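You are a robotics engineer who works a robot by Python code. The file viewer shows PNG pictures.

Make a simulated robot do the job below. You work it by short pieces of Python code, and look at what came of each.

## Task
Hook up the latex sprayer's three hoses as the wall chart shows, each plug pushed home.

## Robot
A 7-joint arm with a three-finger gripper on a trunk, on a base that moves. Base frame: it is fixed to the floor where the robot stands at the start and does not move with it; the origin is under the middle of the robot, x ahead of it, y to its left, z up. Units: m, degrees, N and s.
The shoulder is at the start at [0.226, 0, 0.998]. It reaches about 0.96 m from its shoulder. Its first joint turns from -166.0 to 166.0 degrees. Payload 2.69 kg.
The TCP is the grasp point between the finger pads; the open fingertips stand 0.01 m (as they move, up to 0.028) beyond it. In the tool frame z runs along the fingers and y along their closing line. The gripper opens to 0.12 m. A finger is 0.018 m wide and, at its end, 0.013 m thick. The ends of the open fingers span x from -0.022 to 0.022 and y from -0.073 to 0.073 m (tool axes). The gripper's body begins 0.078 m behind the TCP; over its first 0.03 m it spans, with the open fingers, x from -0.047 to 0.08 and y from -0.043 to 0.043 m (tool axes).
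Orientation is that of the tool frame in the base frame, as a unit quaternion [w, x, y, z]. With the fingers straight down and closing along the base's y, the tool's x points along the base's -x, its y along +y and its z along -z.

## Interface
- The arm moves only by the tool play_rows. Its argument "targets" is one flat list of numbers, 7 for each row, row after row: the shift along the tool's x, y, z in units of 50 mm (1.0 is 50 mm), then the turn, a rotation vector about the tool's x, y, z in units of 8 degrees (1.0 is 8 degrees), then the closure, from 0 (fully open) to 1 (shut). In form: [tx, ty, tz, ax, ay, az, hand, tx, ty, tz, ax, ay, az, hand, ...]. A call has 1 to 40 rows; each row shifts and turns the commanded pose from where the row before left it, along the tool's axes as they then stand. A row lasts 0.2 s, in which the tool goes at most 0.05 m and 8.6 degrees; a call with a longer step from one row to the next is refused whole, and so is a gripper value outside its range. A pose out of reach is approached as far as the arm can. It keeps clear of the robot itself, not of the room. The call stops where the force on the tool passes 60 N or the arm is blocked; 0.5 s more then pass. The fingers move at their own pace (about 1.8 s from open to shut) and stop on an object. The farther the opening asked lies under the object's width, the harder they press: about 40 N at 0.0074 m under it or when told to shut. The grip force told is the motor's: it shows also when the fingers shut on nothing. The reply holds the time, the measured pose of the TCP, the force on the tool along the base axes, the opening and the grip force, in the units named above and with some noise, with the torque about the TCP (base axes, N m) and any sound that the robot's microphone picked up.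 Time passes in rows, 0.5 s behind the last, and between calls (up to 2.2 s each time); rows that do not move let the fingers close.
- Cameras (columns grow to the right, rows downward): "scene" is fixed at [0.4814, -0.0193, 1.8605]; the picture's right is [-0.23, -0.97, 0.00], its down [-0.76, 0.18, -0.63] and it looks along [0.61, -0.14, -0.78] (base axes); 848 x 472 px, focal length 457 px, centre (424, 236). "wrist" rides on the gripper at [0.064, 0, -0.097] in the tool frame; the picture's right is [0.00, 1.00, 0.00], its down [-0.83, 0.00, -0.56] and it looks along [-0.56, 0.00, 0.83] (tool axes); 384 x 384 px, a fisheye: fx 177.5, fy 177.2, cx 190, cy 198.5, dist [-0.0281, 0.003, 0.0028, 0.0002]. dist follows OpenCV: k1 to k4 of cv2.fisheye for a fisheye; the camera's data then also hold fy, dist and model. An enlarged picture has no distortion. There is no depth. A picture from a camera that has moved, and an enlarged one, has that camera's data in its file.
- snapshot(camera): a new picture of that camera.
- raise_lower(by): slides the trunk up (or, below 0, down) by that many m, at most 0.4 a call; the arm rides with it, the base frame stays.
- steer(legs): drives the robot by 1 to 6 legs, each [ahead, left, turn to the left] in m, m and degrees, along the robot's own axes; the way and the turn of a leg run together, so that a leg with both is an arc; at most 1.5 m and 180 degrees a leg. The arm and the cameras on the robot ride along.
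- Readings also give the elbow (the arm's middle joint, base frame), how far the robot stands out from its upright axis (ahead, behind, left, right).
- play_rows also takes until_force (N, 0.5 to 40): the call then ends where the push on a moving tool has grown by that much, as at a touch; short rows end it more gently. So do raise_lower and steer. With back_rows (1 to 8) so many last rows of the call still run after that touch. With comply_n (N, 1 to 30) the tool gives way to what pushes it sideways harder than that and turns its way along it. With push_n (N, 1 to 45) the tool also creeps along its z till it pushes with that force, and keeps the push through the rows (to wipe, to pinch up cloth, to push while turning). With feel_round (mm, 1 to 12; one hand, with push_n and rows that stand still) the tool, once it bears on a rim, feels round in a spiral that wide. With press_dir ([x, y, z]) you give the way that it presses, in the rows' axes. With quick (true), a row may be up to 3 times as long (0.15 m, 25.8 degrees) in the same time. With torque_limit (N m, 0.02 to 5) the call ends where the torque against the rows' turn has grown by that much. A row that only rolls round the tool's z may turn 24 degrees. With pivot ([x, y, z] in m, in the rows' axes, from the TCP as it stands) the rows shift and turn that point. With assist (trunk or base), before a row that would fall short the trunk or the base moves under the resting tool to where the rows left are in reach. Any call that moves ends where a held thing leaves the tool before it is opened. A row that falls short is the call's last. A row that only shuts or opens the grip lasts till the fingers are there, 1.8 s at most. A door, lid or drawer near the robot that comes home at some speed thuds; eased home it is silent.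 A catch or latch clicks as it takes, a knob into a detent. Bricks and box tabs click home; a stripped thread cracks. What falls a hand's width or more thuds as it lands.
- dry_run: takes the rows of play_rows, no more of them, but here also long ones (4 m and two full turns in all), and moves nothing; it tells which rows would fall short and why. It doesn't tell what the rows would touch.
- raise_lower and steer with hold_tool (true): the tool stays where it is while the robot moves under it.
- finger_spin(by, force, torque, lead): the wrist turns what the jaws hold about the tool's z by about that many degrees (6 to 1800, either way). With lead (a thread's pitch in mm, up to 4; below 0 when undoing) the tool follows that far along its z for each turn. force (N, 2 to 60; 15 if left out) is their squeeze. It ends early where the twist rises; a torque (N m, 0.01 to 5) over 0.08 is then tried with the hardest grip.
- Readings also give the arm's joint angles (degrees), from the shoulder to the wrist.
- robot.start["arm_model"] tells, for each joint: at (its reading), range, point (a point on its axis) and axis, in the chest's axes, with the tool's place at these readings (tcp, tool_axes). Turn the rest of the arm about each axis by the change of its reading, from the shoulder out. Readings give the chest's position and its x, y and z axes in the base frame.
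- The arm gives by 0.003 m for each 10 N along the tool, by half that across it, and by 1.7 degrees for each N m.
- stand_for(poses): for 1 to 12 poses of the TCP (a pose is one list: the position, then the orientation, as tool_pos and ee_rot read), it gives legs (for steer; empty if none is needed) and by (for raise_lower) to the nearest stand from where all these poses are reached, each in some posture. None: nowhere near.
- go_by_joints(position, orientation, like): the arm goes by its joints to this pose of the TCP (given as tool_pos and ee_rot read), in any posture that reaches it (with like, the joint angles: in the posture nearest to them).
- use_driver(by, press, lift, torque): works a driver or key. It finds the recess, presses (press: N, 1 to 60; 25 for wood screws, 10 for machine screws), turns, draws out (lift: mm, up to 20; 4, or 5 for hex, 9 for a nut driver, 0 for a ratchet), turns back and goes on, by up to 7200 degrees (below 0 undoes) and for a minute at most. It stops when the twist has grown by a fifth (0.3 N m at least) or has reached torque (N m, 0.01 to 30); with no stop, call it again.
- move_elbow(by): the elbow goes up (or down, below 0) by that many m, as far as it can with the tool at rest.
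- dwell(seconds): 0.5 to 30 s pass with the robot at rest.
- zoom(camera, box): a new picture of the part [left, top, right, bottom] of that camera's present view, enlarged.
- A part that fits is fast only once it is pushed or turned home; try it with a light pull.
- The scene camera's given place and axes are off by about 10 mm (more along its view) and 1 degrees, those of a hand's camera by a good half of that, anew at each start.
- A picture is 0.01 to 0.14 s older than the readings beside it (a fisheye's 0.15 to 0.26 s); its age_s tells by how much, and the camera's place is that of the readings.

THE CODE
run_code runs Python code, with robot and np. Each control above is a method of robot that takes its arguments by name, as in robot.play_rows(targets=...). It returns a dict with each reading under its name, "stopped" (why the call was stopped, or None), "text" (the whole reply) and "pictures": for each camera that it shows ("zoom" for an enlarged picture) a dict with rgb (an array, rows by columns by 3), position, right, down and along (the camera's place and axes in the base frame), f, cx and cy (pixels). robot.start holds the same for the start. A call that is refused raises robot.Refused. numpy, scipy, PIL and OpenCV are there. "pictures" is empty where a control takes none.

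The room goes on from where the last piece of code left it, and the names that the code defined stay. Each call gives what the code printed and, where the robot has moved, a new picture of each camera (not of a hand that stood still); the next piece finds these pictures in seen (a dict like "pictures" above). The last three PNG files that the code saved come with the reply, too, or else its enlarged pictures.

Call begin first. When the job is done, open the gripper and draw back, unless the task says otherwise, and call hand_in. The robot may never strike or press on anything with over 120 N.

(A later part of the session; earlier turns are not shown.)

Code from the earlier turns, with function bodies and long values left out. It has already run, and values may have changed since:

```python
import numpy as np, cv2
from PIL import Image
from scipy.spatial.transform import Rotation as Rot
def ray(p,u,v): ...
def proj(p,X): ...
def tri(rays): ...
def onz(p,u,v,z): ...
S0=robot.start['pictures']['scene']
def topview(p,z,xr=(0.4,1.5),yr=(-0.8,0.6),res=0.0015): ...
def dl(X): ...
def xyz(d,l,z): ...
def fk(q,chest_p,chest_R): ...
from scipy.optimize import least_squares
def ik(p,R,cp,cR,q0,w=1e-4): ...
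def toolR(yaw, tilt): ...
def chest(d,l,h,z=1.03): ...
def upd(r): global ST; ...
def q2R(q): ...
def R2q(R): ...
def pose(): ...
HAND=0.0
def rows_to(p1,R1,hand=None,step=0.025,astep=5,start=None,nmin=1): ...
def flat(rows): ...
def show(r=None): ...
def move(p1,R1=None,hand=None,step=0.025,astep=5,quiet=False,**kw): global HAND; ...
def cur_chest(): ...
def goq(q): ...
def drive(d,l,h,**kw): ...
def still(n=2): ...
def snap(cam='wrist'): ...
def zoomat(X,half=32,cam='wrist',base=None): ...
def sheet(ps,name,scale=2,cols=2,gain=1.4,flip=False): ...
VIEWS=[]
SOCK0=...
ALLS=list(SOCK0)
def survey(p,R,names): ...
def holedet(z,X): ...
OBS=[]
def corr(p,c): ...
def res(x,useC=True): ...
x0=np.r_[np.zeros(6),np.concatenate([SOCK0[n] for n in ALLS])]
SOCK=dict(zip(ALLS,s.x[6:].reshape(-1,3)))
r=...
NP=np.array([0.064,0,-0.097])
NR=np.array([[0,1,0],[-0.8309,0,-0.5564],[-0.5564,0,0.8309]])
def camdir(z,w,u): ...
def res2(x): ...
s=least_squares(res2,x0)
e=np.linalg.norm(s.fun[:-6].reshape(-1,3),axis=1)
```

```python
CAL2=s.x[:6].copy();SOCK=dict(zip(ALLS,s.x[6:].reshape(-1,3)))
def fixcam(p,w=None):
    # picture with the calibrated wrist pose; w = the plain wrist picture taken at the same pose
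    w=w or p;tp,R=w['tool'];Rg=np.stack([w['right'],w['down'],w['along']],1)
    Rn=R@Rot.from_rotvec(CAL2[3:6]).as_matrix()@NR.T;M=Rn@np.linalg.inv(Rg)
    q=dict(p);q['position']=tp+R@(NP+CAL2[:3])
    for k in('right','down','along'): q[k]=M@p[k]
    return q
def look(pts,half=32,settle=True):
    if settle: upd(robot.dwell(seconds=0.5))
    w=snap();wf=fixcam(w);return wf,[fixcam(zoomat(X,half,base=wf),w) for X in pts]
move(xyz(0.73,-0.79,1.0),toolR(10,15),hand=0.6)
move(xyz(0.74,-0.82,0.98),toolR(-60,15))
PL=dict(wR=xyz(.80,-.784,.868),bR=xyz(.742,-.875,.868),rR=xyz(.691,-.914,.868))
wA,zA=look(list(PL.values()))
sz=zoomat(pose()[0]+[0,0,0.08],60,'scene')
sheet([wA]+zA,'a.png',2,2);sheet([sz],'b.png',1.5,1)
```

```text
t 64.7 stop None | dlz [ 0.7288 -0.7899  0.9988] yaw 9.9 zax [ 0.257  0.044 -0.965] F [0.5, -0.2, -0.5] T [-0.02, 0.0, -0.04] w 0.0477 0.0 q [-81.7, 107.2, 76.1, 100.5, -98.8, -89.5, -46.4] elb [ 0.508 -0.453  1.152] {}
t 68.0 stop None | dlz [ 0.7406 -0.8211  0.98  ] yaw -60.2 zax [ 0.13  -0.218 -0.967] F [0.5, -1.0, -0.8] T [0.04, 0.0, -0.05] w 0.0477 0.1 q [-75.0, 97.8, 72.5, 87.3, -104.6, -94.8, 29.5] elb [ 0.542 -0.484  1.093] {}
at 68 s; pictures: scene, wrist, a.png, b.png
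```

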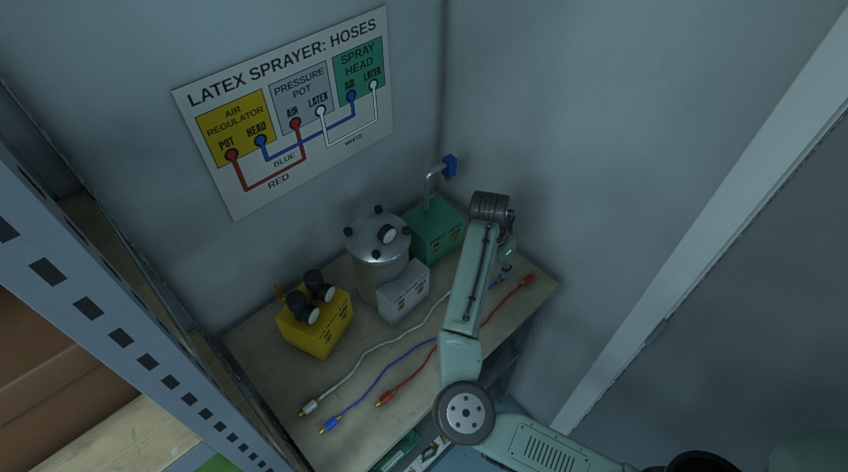

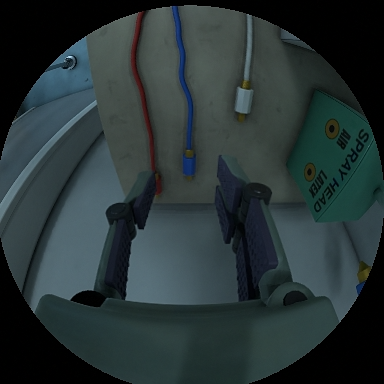

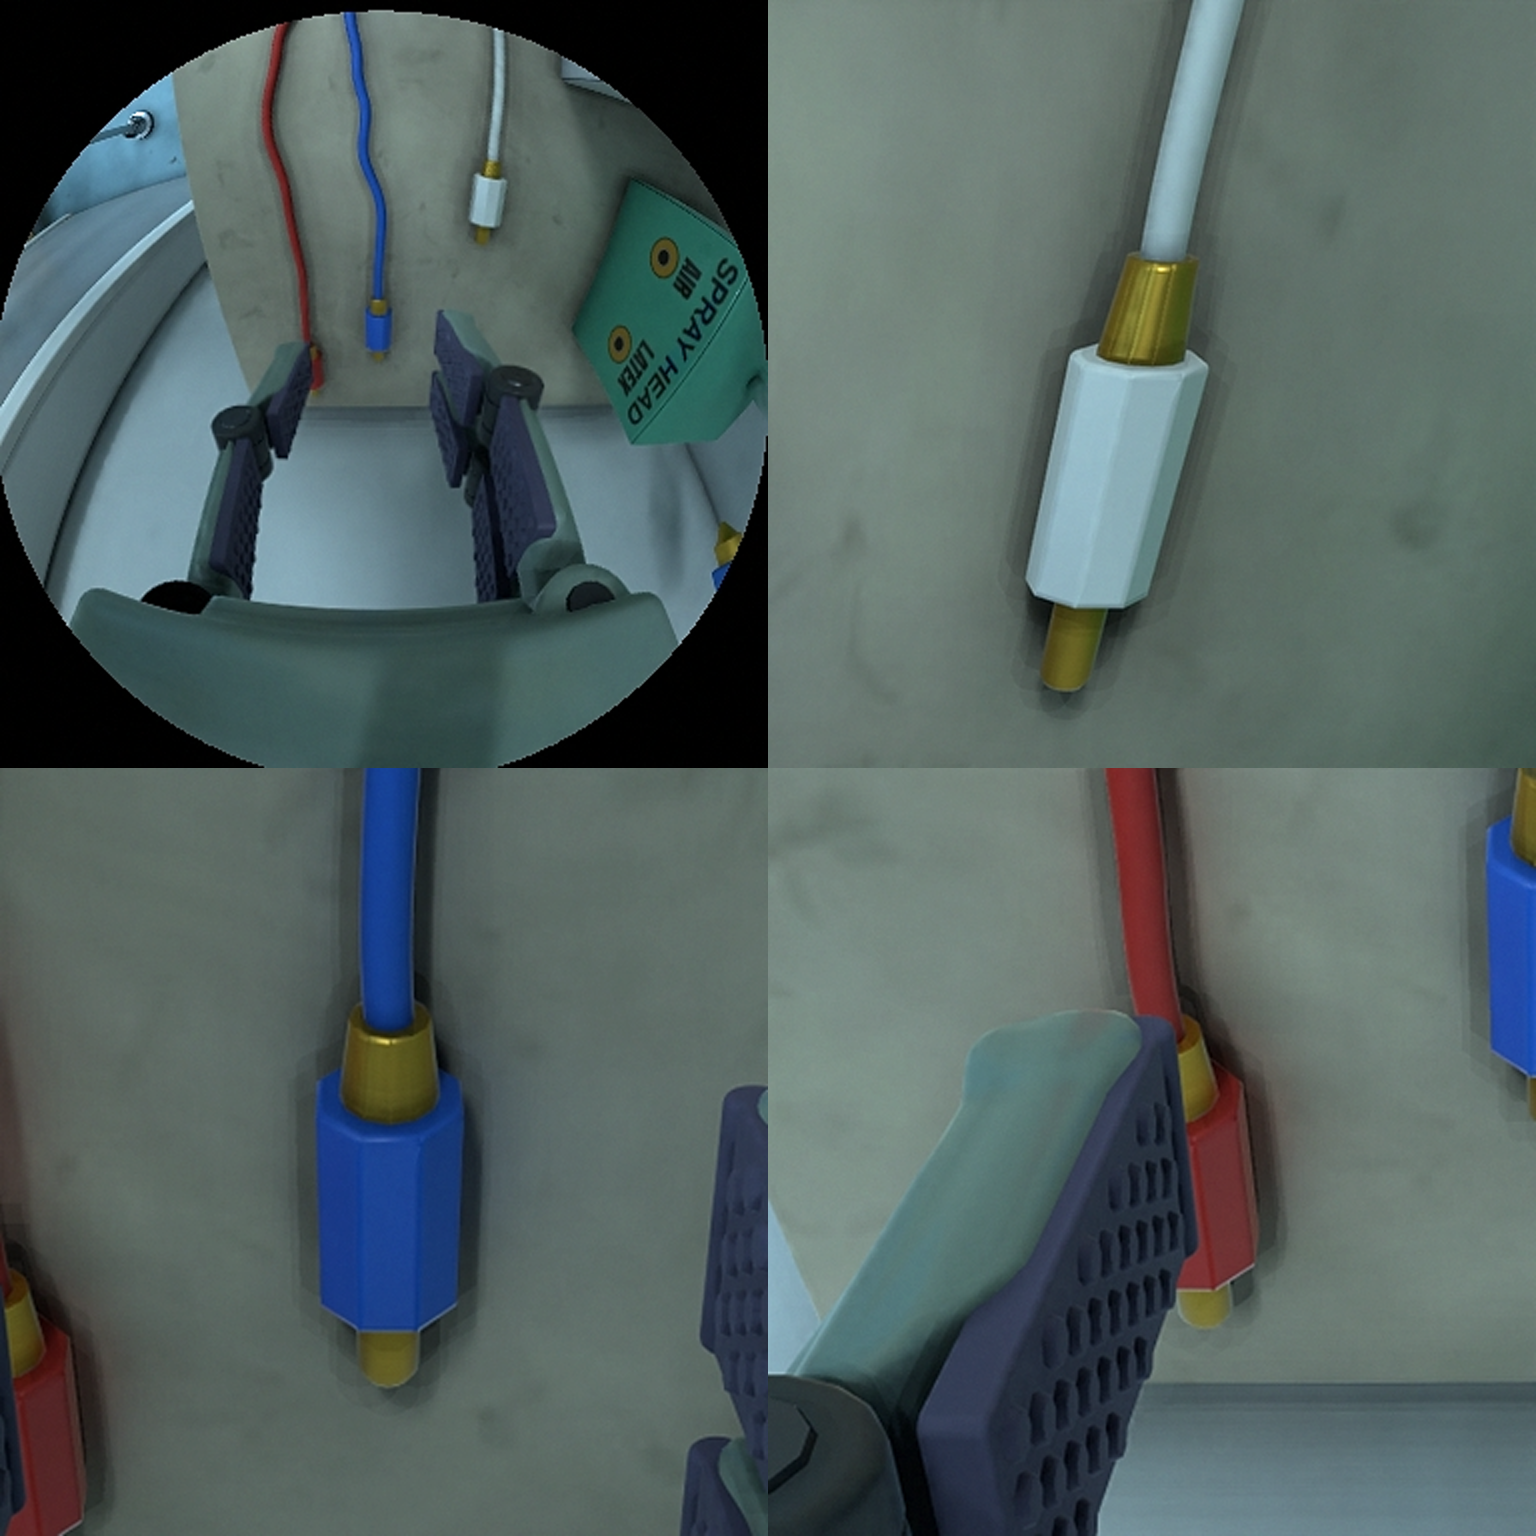

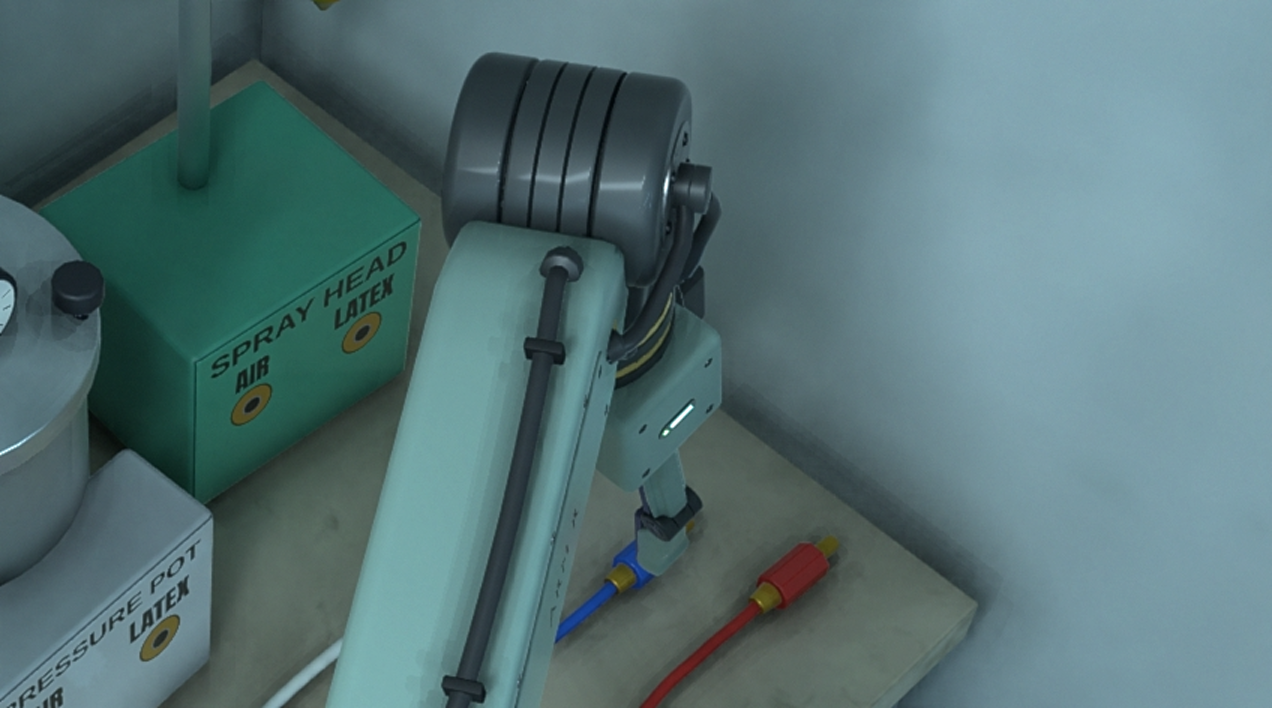

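```python
move(xyz(0.76,-0.76,0.97),toolR(-30,10))
wB,zB=look([PL['wR']],36)
move(xyz(0.76,-0.80,0.95),toolR(25,15))
wC,zC=look([PL['wR']],36)
sz=zoomat(pose()[0]+[-0.03,0,0.1],60,'scene')
sheet(zB+zC,'a.png',2,2);sheet([sz],'b.png',1.5,1)
```

```text
t 70.3 stop None | dlz [ 0.7588 -0.7587  0.9715] yaw -29.8 zax [ 0.147 -0.084 -0.986] F [-0.1, -0.7, 0.2] T [0.01, -0.02, 0.05] w 0.0477 0.1 q [-80.9, 100.9, 76.4, 89.7, -101.8, -93.8, 3.6] elb [ 0.517 -0.453  1.11 ] {}
t 73.4 stop None | dlz [ 0.7602 -0.8003  0.9497] yaw 24.9 zax [ 0.233  0.104 -0.967] F [0.0, 0.0, -0.8] T [0.0, 0.0, 0.0] w 0.0477 0.1 q [-76.7, 105.1, 83.2, 96.4, -93.1, -87.5, -60.6] elb [ 0.524 -0.478  1.136] {}
at 74 s; pictures: scene, wrist, a.png, b.png
```

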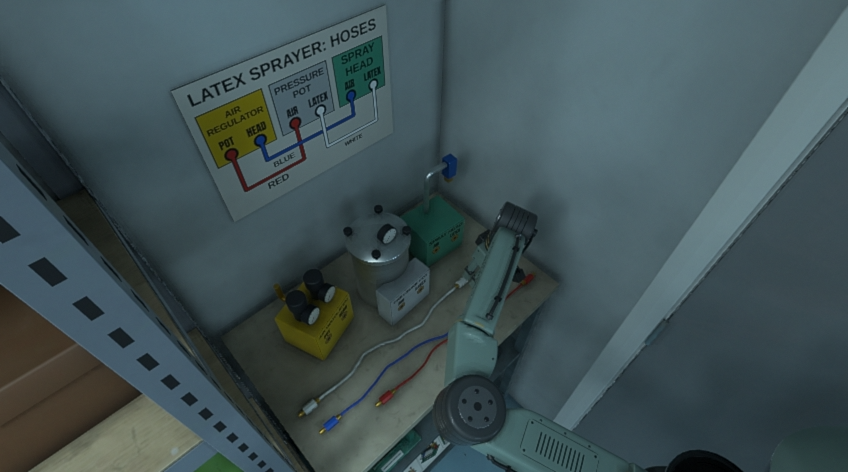

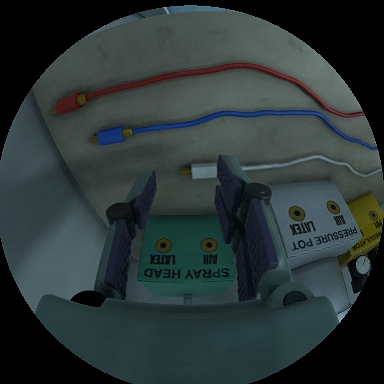

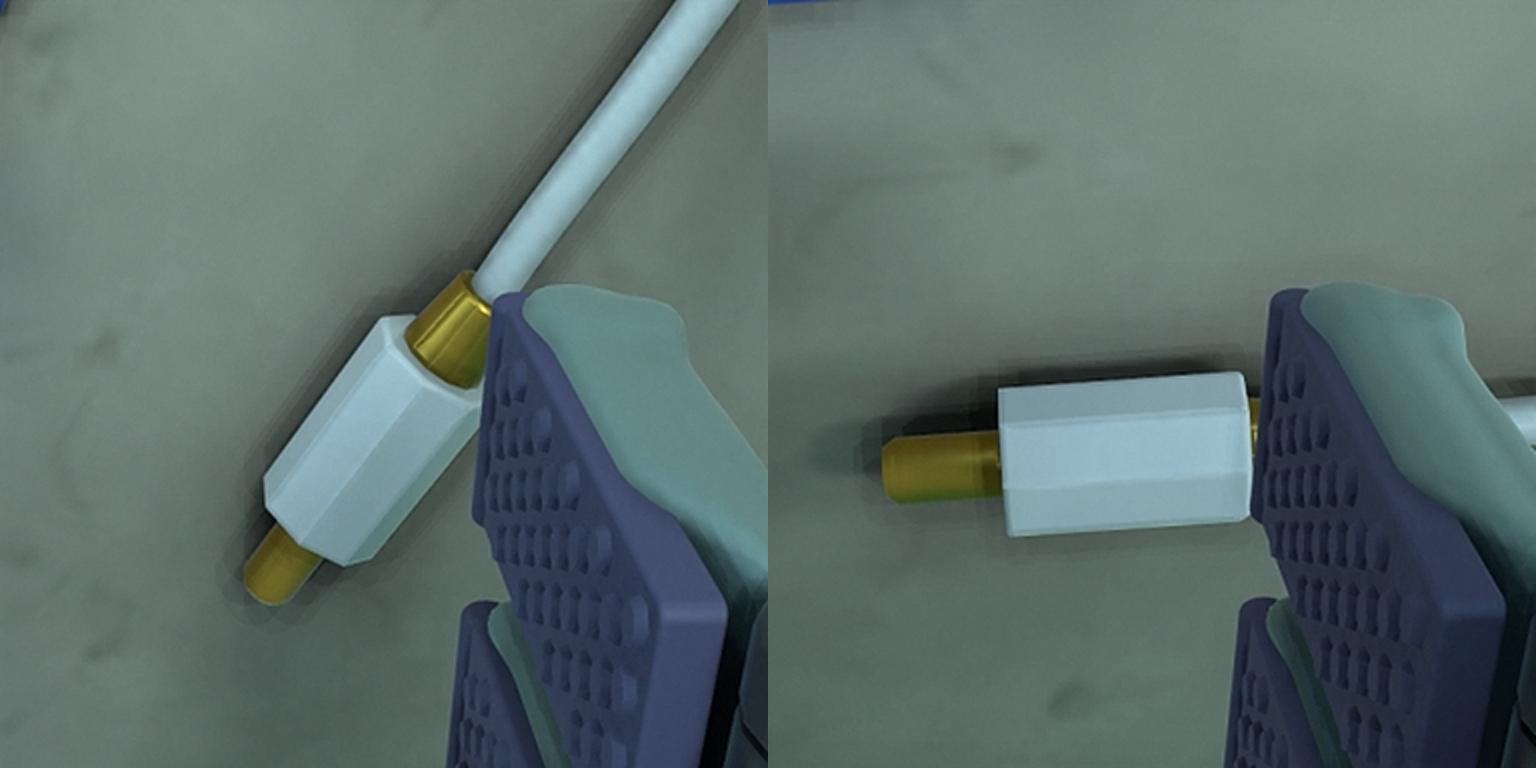

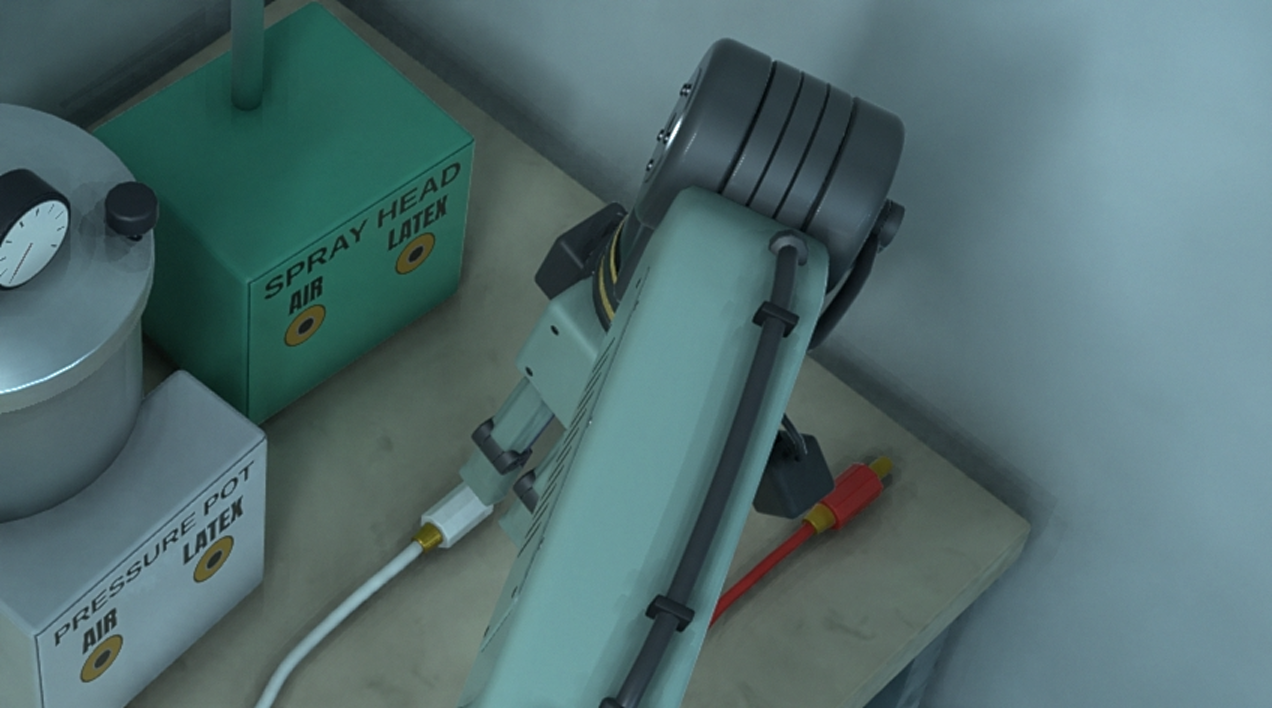

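```python
from scipy.ndimage import map_coordinates
DIM=dict(af=0.020,bl=0.032,tr=0.0042,tl=0.016)
def projN(p,X):
    d=np.atleast_2d(X)-p['position'];x,y,z=d@p['right'],d@p['down'],d@p['along']
    if p.get('model')=='fisheye': return np.array([proj(p,a) for a in np.atleast_2d(X)])
    return np.stack([p['cx']+p['f']*x/z,p['cy']+p['f']*y/z],1)
def plugR(yaw,pitch=0,roll=0): return Rot.from_euler('ZYX',[yaw,-pitch,roll],degrees=True).as_matrix()
def plugpts(dim):
    # origin: centre of the sleeve's front face; x toward the nipple
    a=np.radians(22.5+45*np.arange(8));r=dim['af']/2/np.cos(np.pi/8)
    F=np.stack([0*a,r*np.cos(a),r*np.sin(a)],1);B=F-[dim['bl']-0.0005,0,0]
    b=np.radians(np.arange(0,360,15));c=np.stack([0*b,np.cos(b),np.sin(b)],1)
    T=np.vstack([c*dim['tr'],c*dim['tr']+[dim['tl']-0.0015,0,0],c*(dim['tr']-0.001)+[dim['tl'],0,0]])
    return F,B,T
def drawplug(p,c,R,dim=None,scale=2,im=None,col=(255,255,0)):
    dim=dim or DIM
    if im is None: im=cv2.resize(np.clip(p['rgb']*1.4,0,255).astype(np.uint8),None,fx=scale,fy=scale,interpolation=cv2.INTER_CUBIC)
    F,B,T=[(projN(p,c+x@R.T)+PIXOFF)*scale-0.5 for x in plugpts(dim)]
    P=lambda a:tuple(int(round(v*16)) for v in a)
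    F3=c+plugpts(dim)[0]@R.T
    for i in range(8):
        nrm=F3[i]-c
        if nrm@(p['position']-F3[i])>-0.3*np.linalg.norm(nrm)*np.linalg.norm(p['position']-F3[i]):
            cv2.line(im,P(F[i]),P(B[i]),col,1,cv2.LINE_AA,4)
        cv2.line(im,P(B[i]),P(B[i-1]),col,1,cv2.LINE_AA,4);cv2.line(im,P(F[i]),P(F[i-1]),col,1,cv2.LINE_AA,4)
    h=cv2.convexHull(np.round(T*16).astype(np.int32));cv2.polylines(im,[h],True,(255,0,255),1,cv2.LINE_AA,4)
    return im
PIXOFF=0.5
def hullsd(H,u):
    # signed distance of points u to the convex hull of H
    from scipy.spatial import ConvexHull
    eq=ConvexHull(H).equations;return (np.atleast_2d(u)@eq[:,:2].T+eq[:,2]).max(1)
def px(l,ox=0,oy=0,s=2): return (np.array(l,float)-[ox,oy]+0.5)/s-0.5
data=[(zA[0],px([(1070,352),(1027,580),(1035,594),(1073,607),(1125,607),(1146,595),(1208,362),(1048,470),(1177,480)],768),px([(1041,676),(1047,620),(1089,680),(1101,620),(1064,691)],768)),
 (zB[0],px([(382,318),(264,480),(266,508),(343,566),(372,559),(470,430),(323,399),(420,495)]),px([(245,572),(270,532),(292,597),(318,566),(256,600)])),
 (zC[0],px([(999,389),(1007,535),(1242,373),(1247,519),(1120,381),(1130,528),(1003,460),(1251,450)],768),px([(895,437),(980,431),(900,502),(985,497),(882,470)],768))]
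def resp(x):
    dim=dict(af=x[4],bl=x[5],tr=x[6],tl=x[7]);F,B,T=plugpts(dim);R=plugR(x[3]);out=[]
    for i,(p,ub,ut) in enumerate(data):
        off=x[8+2*i:10+2*i]
        out+=list(hullsd(projN(p,x[:3]+np.vstack([F,B])@R.T)+off,ub))+list(hullsd(projN(p,x[:3]+T@R.T)+off,ut))+list(off*0.15)
    return np.array(out)
s=least_squares(resp,np.r_[xyz(.80,-.80,.868),-60,.02,.032,.0042,.016,np.zeros(6)],x_scale=np.r_[[.001]*3,1,[.001]*4,[1]*6])
print(s.x,dl(s.x[:3]),np.abs(s.fun).max())
dim=dict(af=s.x[4],bl=s.x[5],tr=s.x[6],tl=s.x[7])
sheet([drawplug(p,s.x[:3],plugR(s.x[3]),dim) for p,_,_ in data],'a.png',1,2,1)
WR=s.x[:4].copy()
sc=snap('scene');sobs=[]
for n in ALLS:
    z=zoomat(SOCK[n],20,'scene',base=sc);b=None
    g=z['rgb'].astype(float);u0=proj(z,SOCK[n]);sobs.append(z)
sheet([z['rgb'][36:436,224:624] for z in sobs],'b.png',1,3)
```

```text
[  1.0962  -0.281    0.8725 -60.1022   0.0162   0.0281   0.0039   0.0139
  -1.1039  -1.4282  -2.3687   0.7402  -5.975    3.4341] [ 0.8019 -0.7985  0.8725] 1.7101964703174417
at 74 s; pictures: a.png, b.png
```

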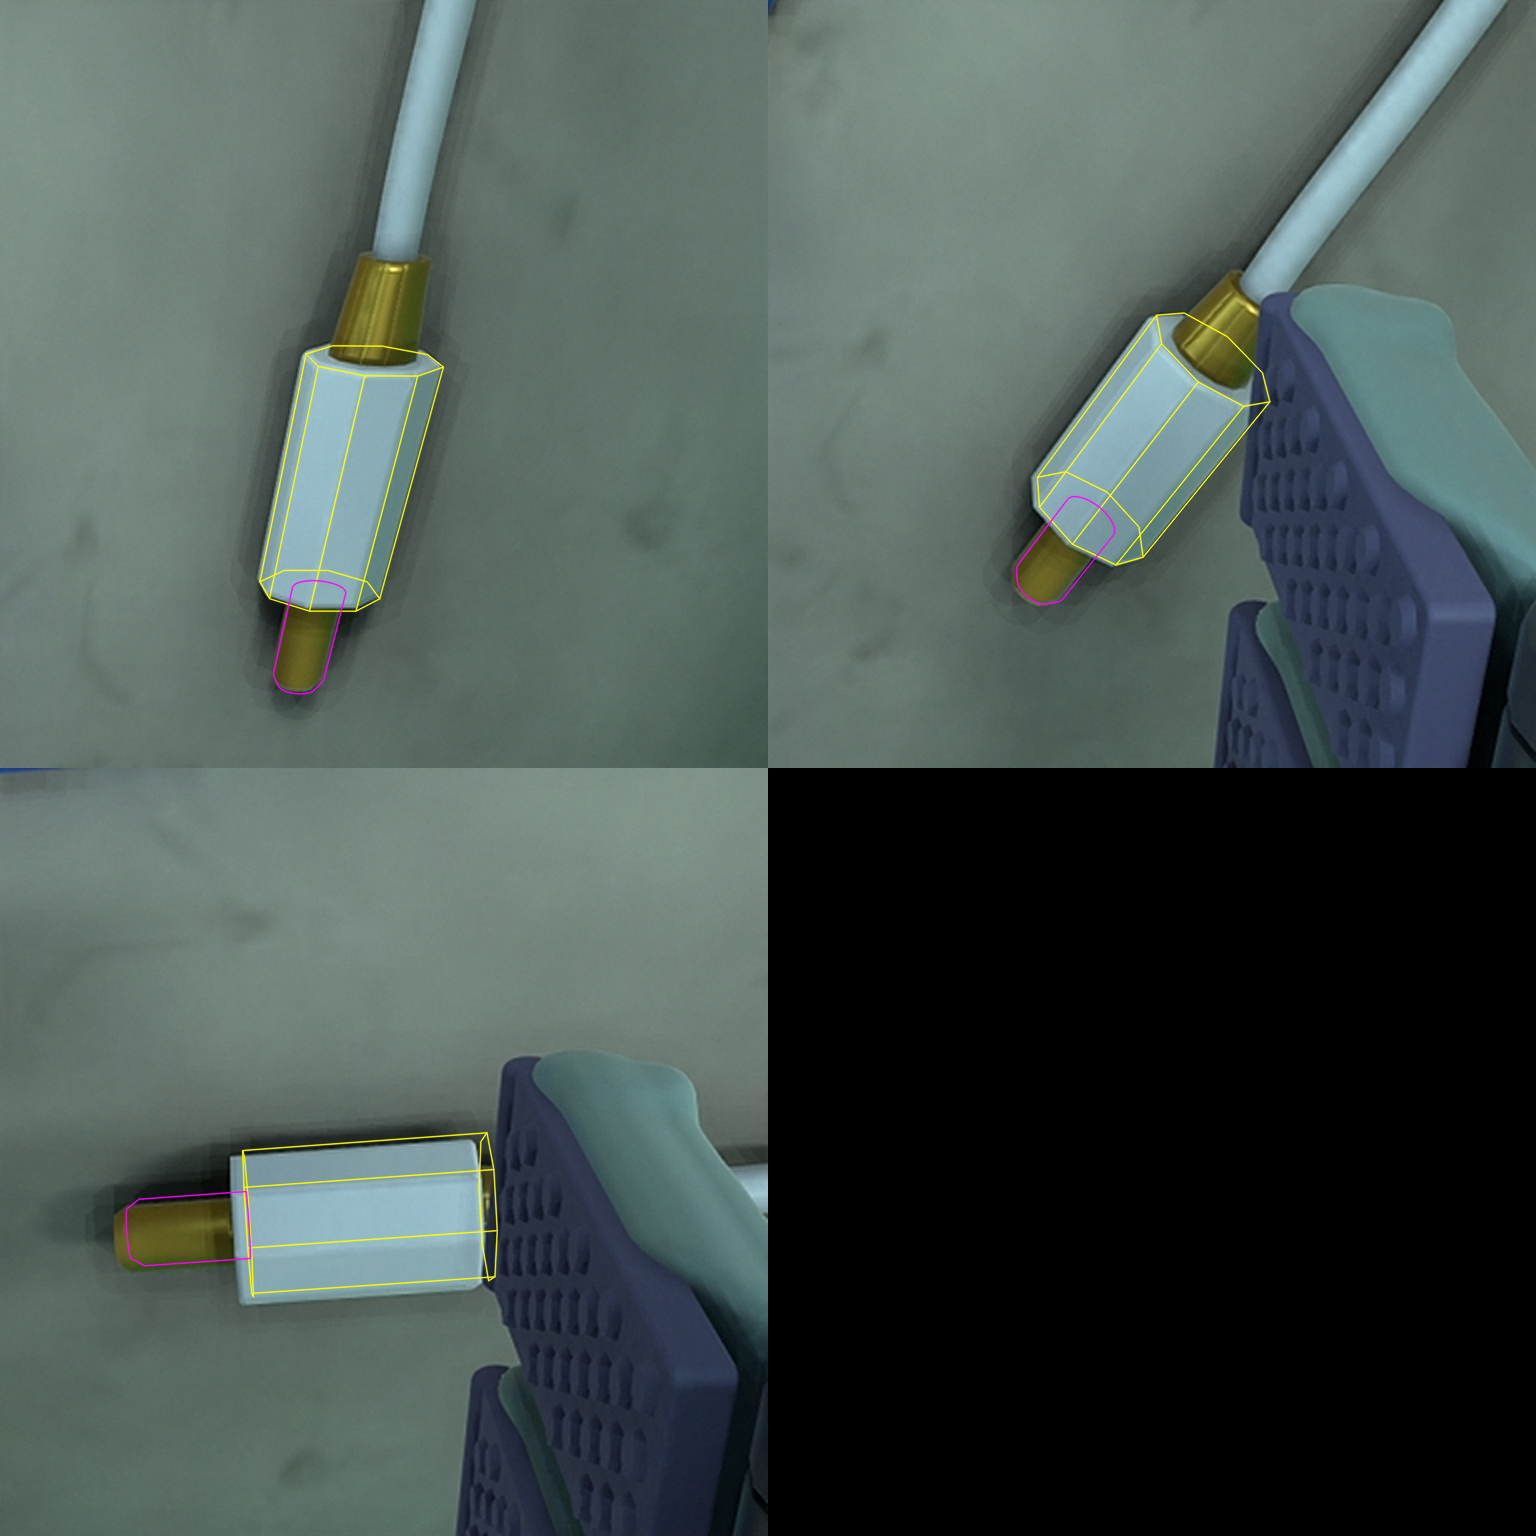

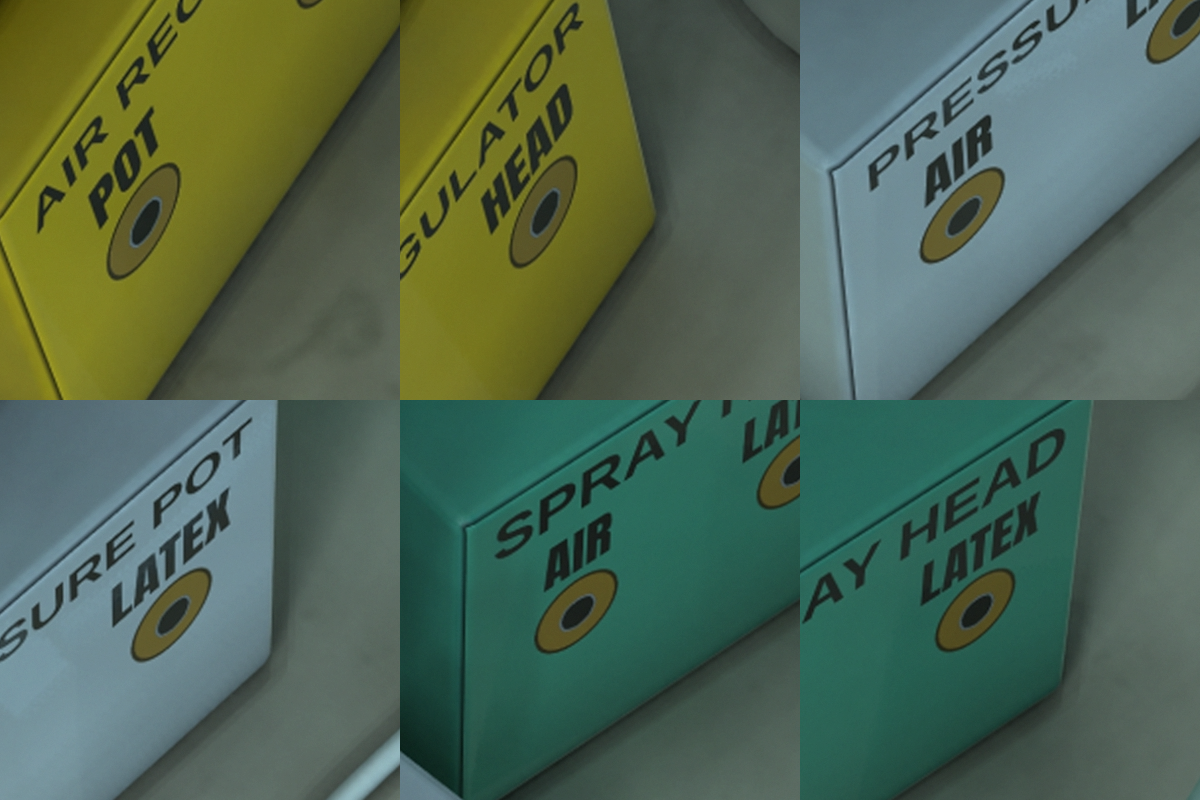

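```python
DIM=dict(af=0.0165,bl=0.0283,tr=0.004,tl=0.014)
# scene camera calibration
su=[(145,221),(145,211),(163,215),(172,214),(177,211),(175,209)]
def scorr(p,c):
    dR=Rot.from_rotvec(c[3:6]).as_matrix();q=dict(p);q['position']=p['position']+c[:3]
    for k in('right','down','along'): q[k]=dR@p[k]
    return q
def rs(c): return np.r_[np.concatenate([(proj(scorr(z,c),SOCK[n])-(np.array(u)+[224,36]))/4 for n,z,u in zip(ALLS,sobs,su)]),c[:3]/0.01,c[3:]/0.017]
s=least_squares(rs,np.zeros(6),x_scale=0.01);SCAL=s.x;print(SCAL,s.fun)
def totool(p,u,y,tool):
    o,d=ray(p,*u);tp,R=tool;o=R.T@(o-tp);d=R.T@d;return o+d*(y-o[1])/d[1]
szc=scorr(sz,SCAL)
for n,u in dict(a=(537,278),b=(560,237),c=(615,203),d=(550,297),cam1=(833,485),cam2=(795,518)).items():
    print(n,[totool(szc,np.array(u)/1.5,y,wC['tool']) for y in(0.015,-0.015)])
for n,u in dict(a=(1273,293),b=(1252,515),c=(1445,615),d=(1243,602),e=(1385,492)).items():
    print(n,totool(zC[0],px(u,768),0.0238,wC['tool']))
def grip(w,n=1):
    global HAND
    HAND=float(np.clip(1-w/0.12,0,1));return still(n)
grip(0.017);still(2);show()
tp,Rt=pose()
wf,zs=look([tp+Rt@[0,0,0.012]],45)
sheet([wf]+zs,'a.png',2,2,2)
```

```text
[ 0.0073 -0.0016 -0.0157 -0.0094 -0.0025  0.0023] [-0.2698 -0.7784  1.3474  0.6705 -0.0542  0.3765 -1.0259  0.2216 -0.7151
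 -0.3455  0.687  -0.1224  0.7289 -0.1582 -1.57   -0.5506 -0.1453  0.1341]
a [array([-0.0459,  0.015 , -0.0948]), array([-0.0588, -0.015 , -0.04  ])]
b [array([-0.0463,  0.015 , -0.128 ]), array([-0.0592, -0.015 , -0.0752])]
c [array([-0.035 ,  0.015 , -0.1729]), array([-0.0472, -0.015 , -0.123 ])]
d [array([-0.0374,  0.015 , -0.0932]), array([-0.0498, -0.015 , -0.0383])]
cam1 [array([ 0.0863,  0.015 , -0.1633]), array([ 0.0817, -0.015 , -0.1128])]
cam2 [array([ 0.0847,  0.015 , -0.129 ]), array([ 0.08  , -0.015 , -0.0763])]
a [0.0178 0.0238 0.0326]
b [-0.0012  0.0238  0.0322]
c [ 0.0203  0.0238 -0.0227]
d [-0.0097  0.0238  0.0324]
e [ 0.0202  0.0238 -0.0081]
t 75.2 stop None | dlz [ 0.7607 -0.8002  0.9501] yaw 25.3 zax [ 0.228  0.106 -0.968] F [0.3, 0.3, -1.2] T [0.02, -0.02, -0.01] w 0.0167 0.1 q [-76.6, 105.2, 83.3, 96.2, -93.0, -87.6, -60.9] elb [ 0.529 -0.48   1.135] {}
at 76 s; pictures: scene, wrist, a.png
```

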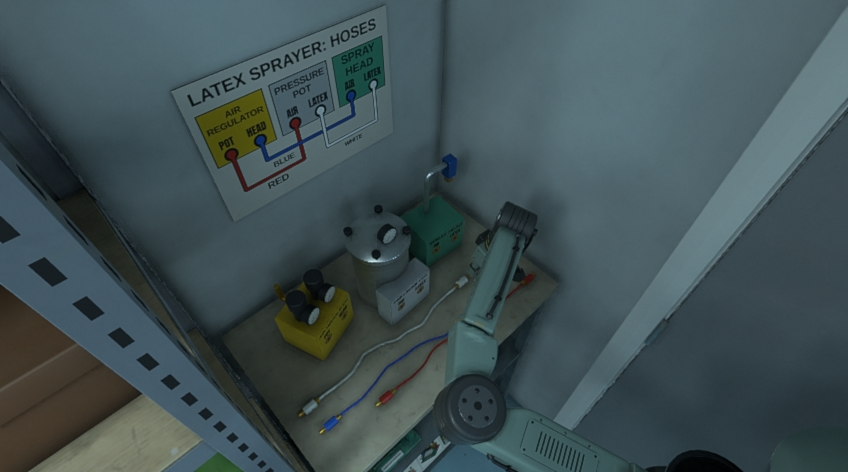

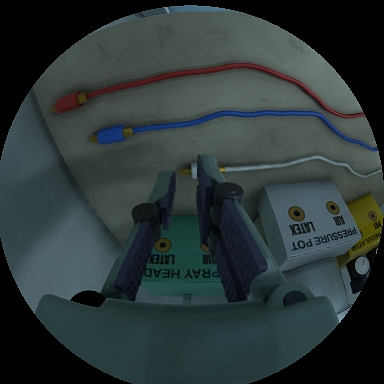

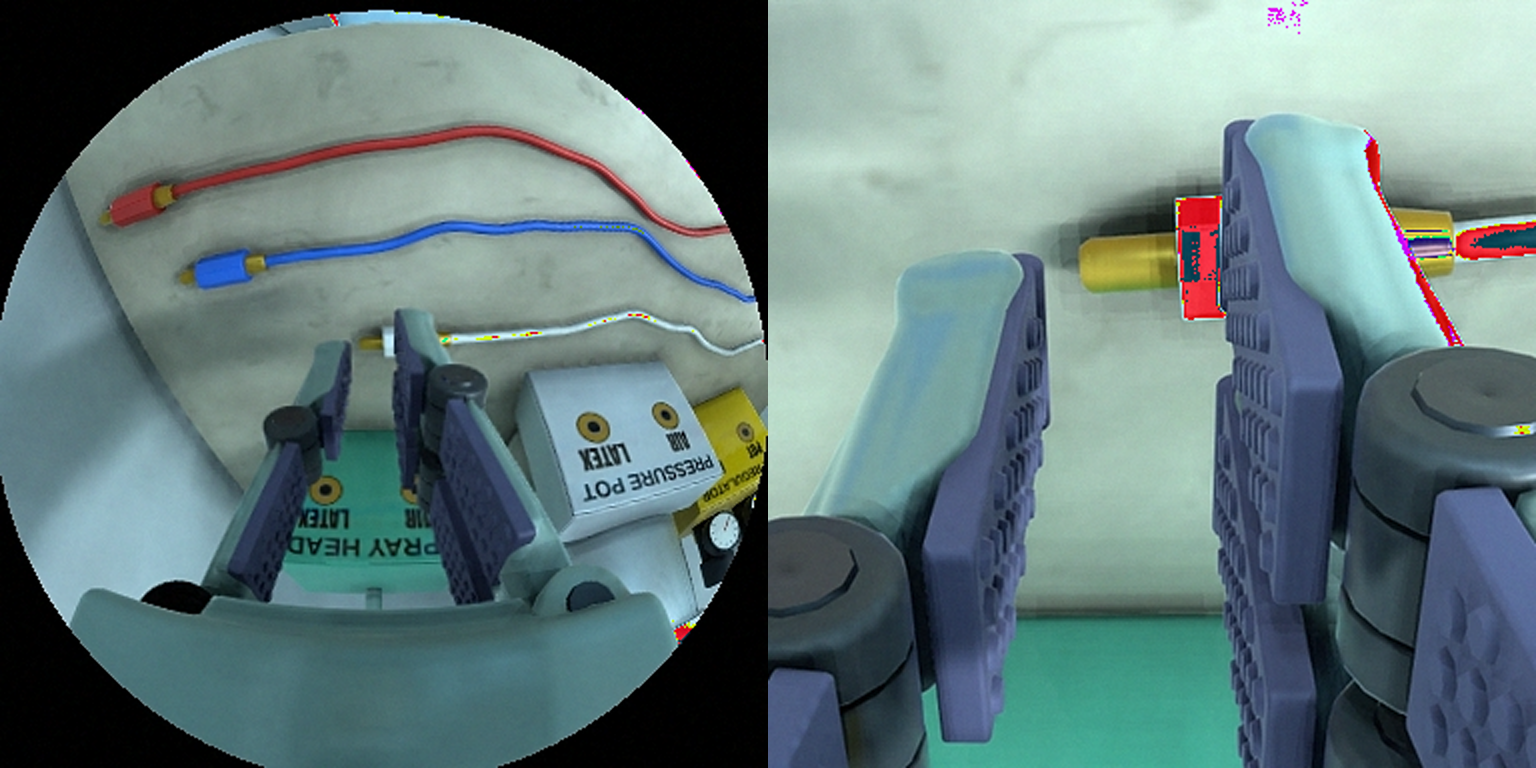

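```python
def sheet(ps,name,scale=2,cols=2,gain=1.4,flip=False):
    ims=[cv2.resize(np.clip((p['rgb'] if isinstance(p,dict) else p)*float(gain),0,255).astype(np.uint8),None,fx=scale,fy=scale,interpolation=cv2.INTER_CUBIC) for p in ps]
    if flip: ims=[i[::-1,::-1] for i in ims]
    while len(ims)%cols: ims.append(np.zeros_like(ims[0]))
    Image.fromarray(np.vstack([np.hstack(ims[i:i+cols]) for i in range(0,len(ims),cols)])).save(name)
YAW=dict(y=47.8,p=34.3,g=25.5)
for a,b in(('yP','yH'),('pA','pL'),('gA','gL')):
    v=SOCK[a]-SOCK[b];print(a,np.linalg.norm(v),np.degrees(np.arctan2(v[1],v[0]))-90)
def boxf(k,X):
    c=np.mean([SOCK[n] for n in ALLS if n[0]==k],0);return plugR(YAW[k]).T@(X-c)
S0c=scorr(S0,SCAL);w2=fixcam(VIEWS[2][0])
for us,uw in(((313.5,316),(206,277)),((329,294),(163,276.5))):
    X,e=tri([ray(S0c,*us),ray(w2,*uw)]);print('gauge',boxf('y',X),X[2],e)
sc=snap('scene')
zp=scorr(upd(robot.zoom(camera='scene',box=[290,190,506,330]))['pictures']['zoom'],SCAL)
sheet([zp],'a.png',1.5,1)
w10=fixcam(VIEWS[10][0]);w5=fixcam(VIEWS[5][0]);sheet([w5,w10],'b.png',2,2,1.8)
```

```text
yP 0.0629343653240527 48.17517253617265
pA 0.0641655021811345 34.72235758080957
gA 0.06435464427608169 25.277369430883084
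gauge [0.025  0.0305 0.0762] 0.9945757269061815 [0.000541062641180419, 0.0005410626411804792]
gauge [ 0.03   -0.0297  0.0742] 0.9925587394898366 [0.00031325704458419934, 0.0003132570445841308]
at 76 s; pictures: a.png, b.png
```

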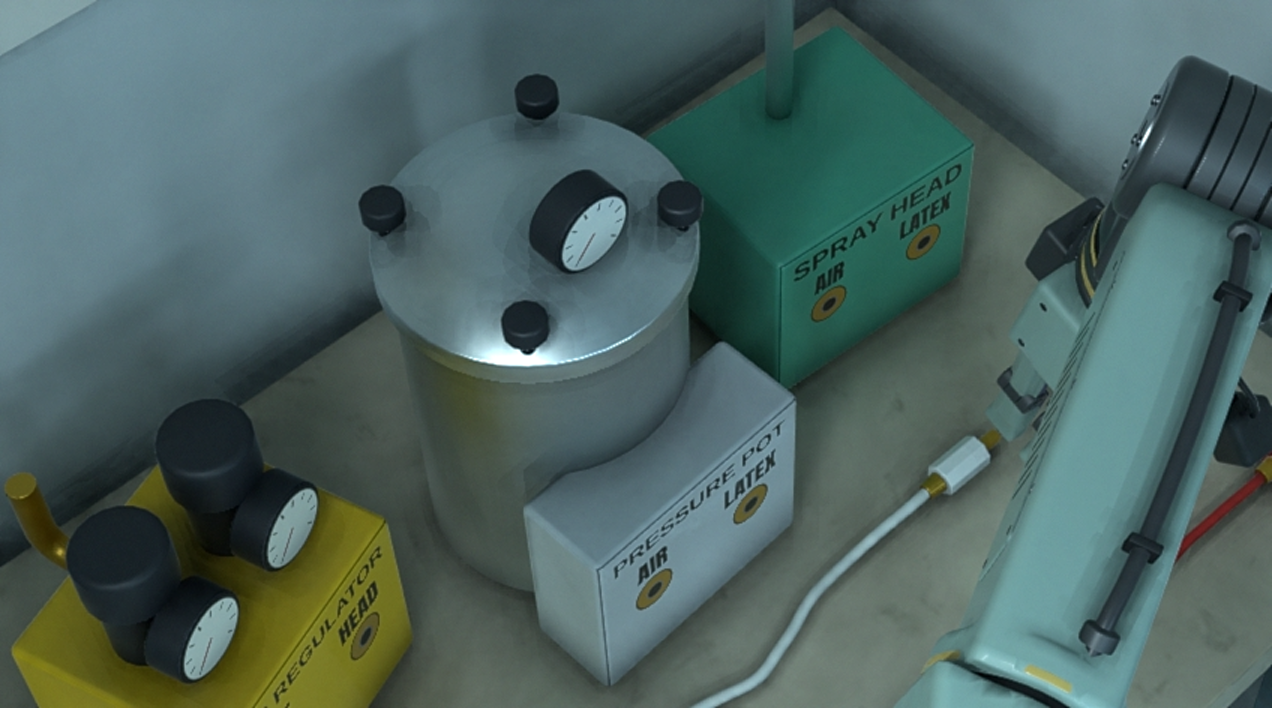

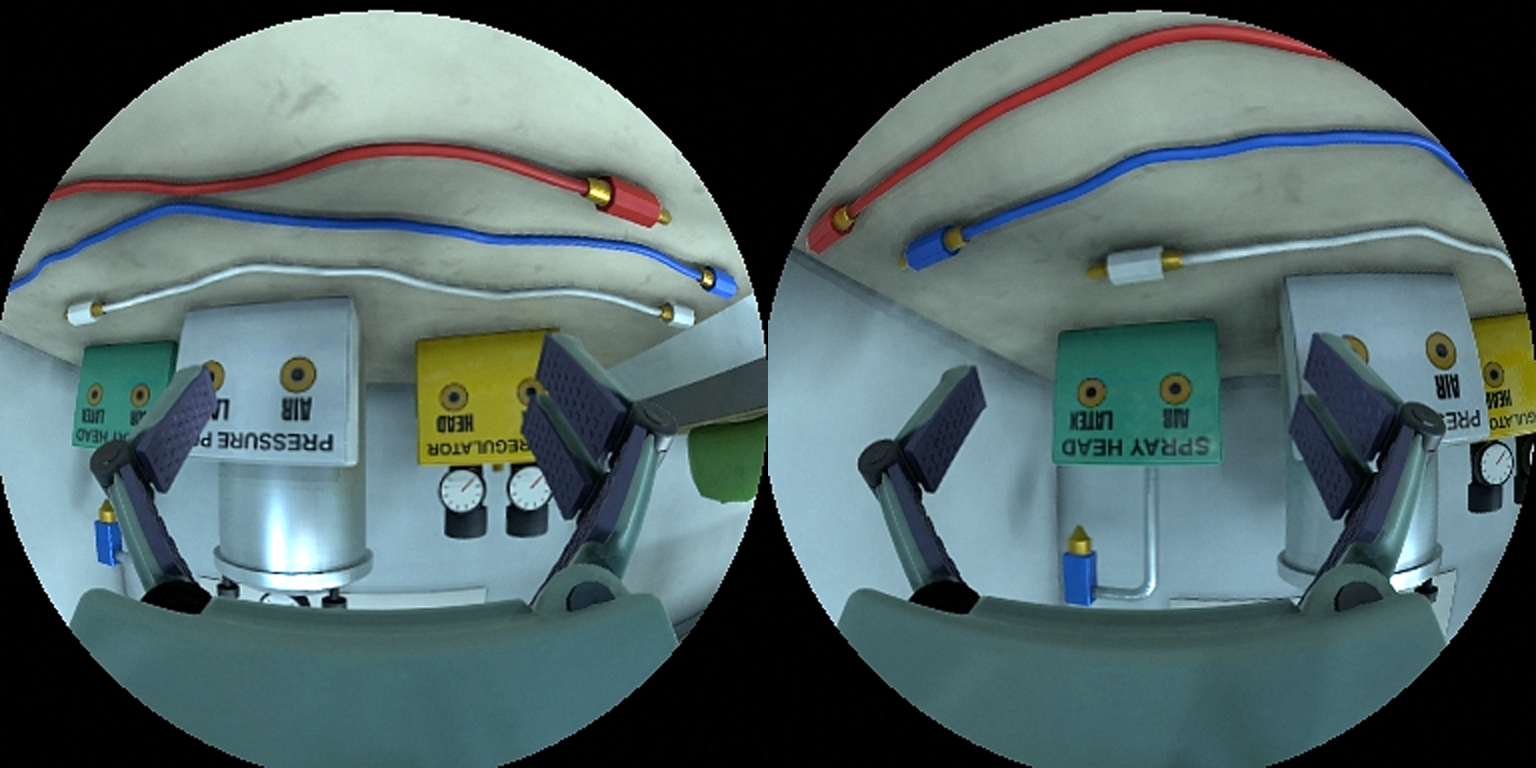

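```python
HV=[]
for p,R in[(xyz(0.74,-0.74,1.0),toolR(15,50)),(xyz(0.74,-0.52,1.0),toolR(48,25)),(xyz(0.72,-0.60,1.0),toolR(100,40))]:
    move(p,R);upd(robot.dwell(seconds=0.5));tp,Rt=pose()
    z=zoomat(tp+Rt@[-0.02,0,-0.09],45,'scene',base=scorr(snap('scene'),SCAL));HV.append(scorr(z,SCAL))
def drawhand(z):
    im=np.clip(z['rgb']*1.5,0,255).astype(np.uint8);tp,Rt=z['tool']
    for x in(-0.047,0.047):
        for y in(-0.043,0.043):
            cv2.circle(im,tuple(int(v) for v in proj(z,tp+Rt@[x,y,-0.078])),2,(255,0,0),-1)
    return im[:,124:724]
sheet([drawhand(z) for z in HV],'a.png',1.25,2,1)
```

```text
t 77.7 stop None | dlz [ 0.7383 -0.739   1.    ] yaw 14.4 zax [ 0.746  0.192 -0.638] F [0.7, -0.2, -0.6] T [0.0, -0.01, 0.0] w 0.0167 0.1 q [-102.3, 102.7, 76.4, 129.0, -63.5, -67.5, -66.3] elb [ 0.432 -0.355  1.128] {}
t 80.6 stop None | dlz [ 0.7402 -0.5204  0.9984] yaw 48.2 zax [ 0.283  0.311 -0.908] F [0.1, 0.6, 0.1] T [0.01, 0.01, -0.01] w 0.0167 0.1 q [-113.6, 106.7, 74.9, 109.3, -89.2, -86.1, -61.6] elb [ 0.371 -0.323  1.151] {}
t 83.7 stop None | dlz [ 0.719  -0.6004  1.0027] yaw 100.2 zax [-0.116  0.637 -0.762] F [0.9, -0.8, 0.2] T [0.06, 0.01, -0.03] w 0.0167 0.2 q [-87.5, 112.3, 85.2, 106.1, -81.9, -115.4, -127.6] elb [ 0.481 -0.434  1.177] {}
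at 84 s; pictures: scene, wrist, a.png
```

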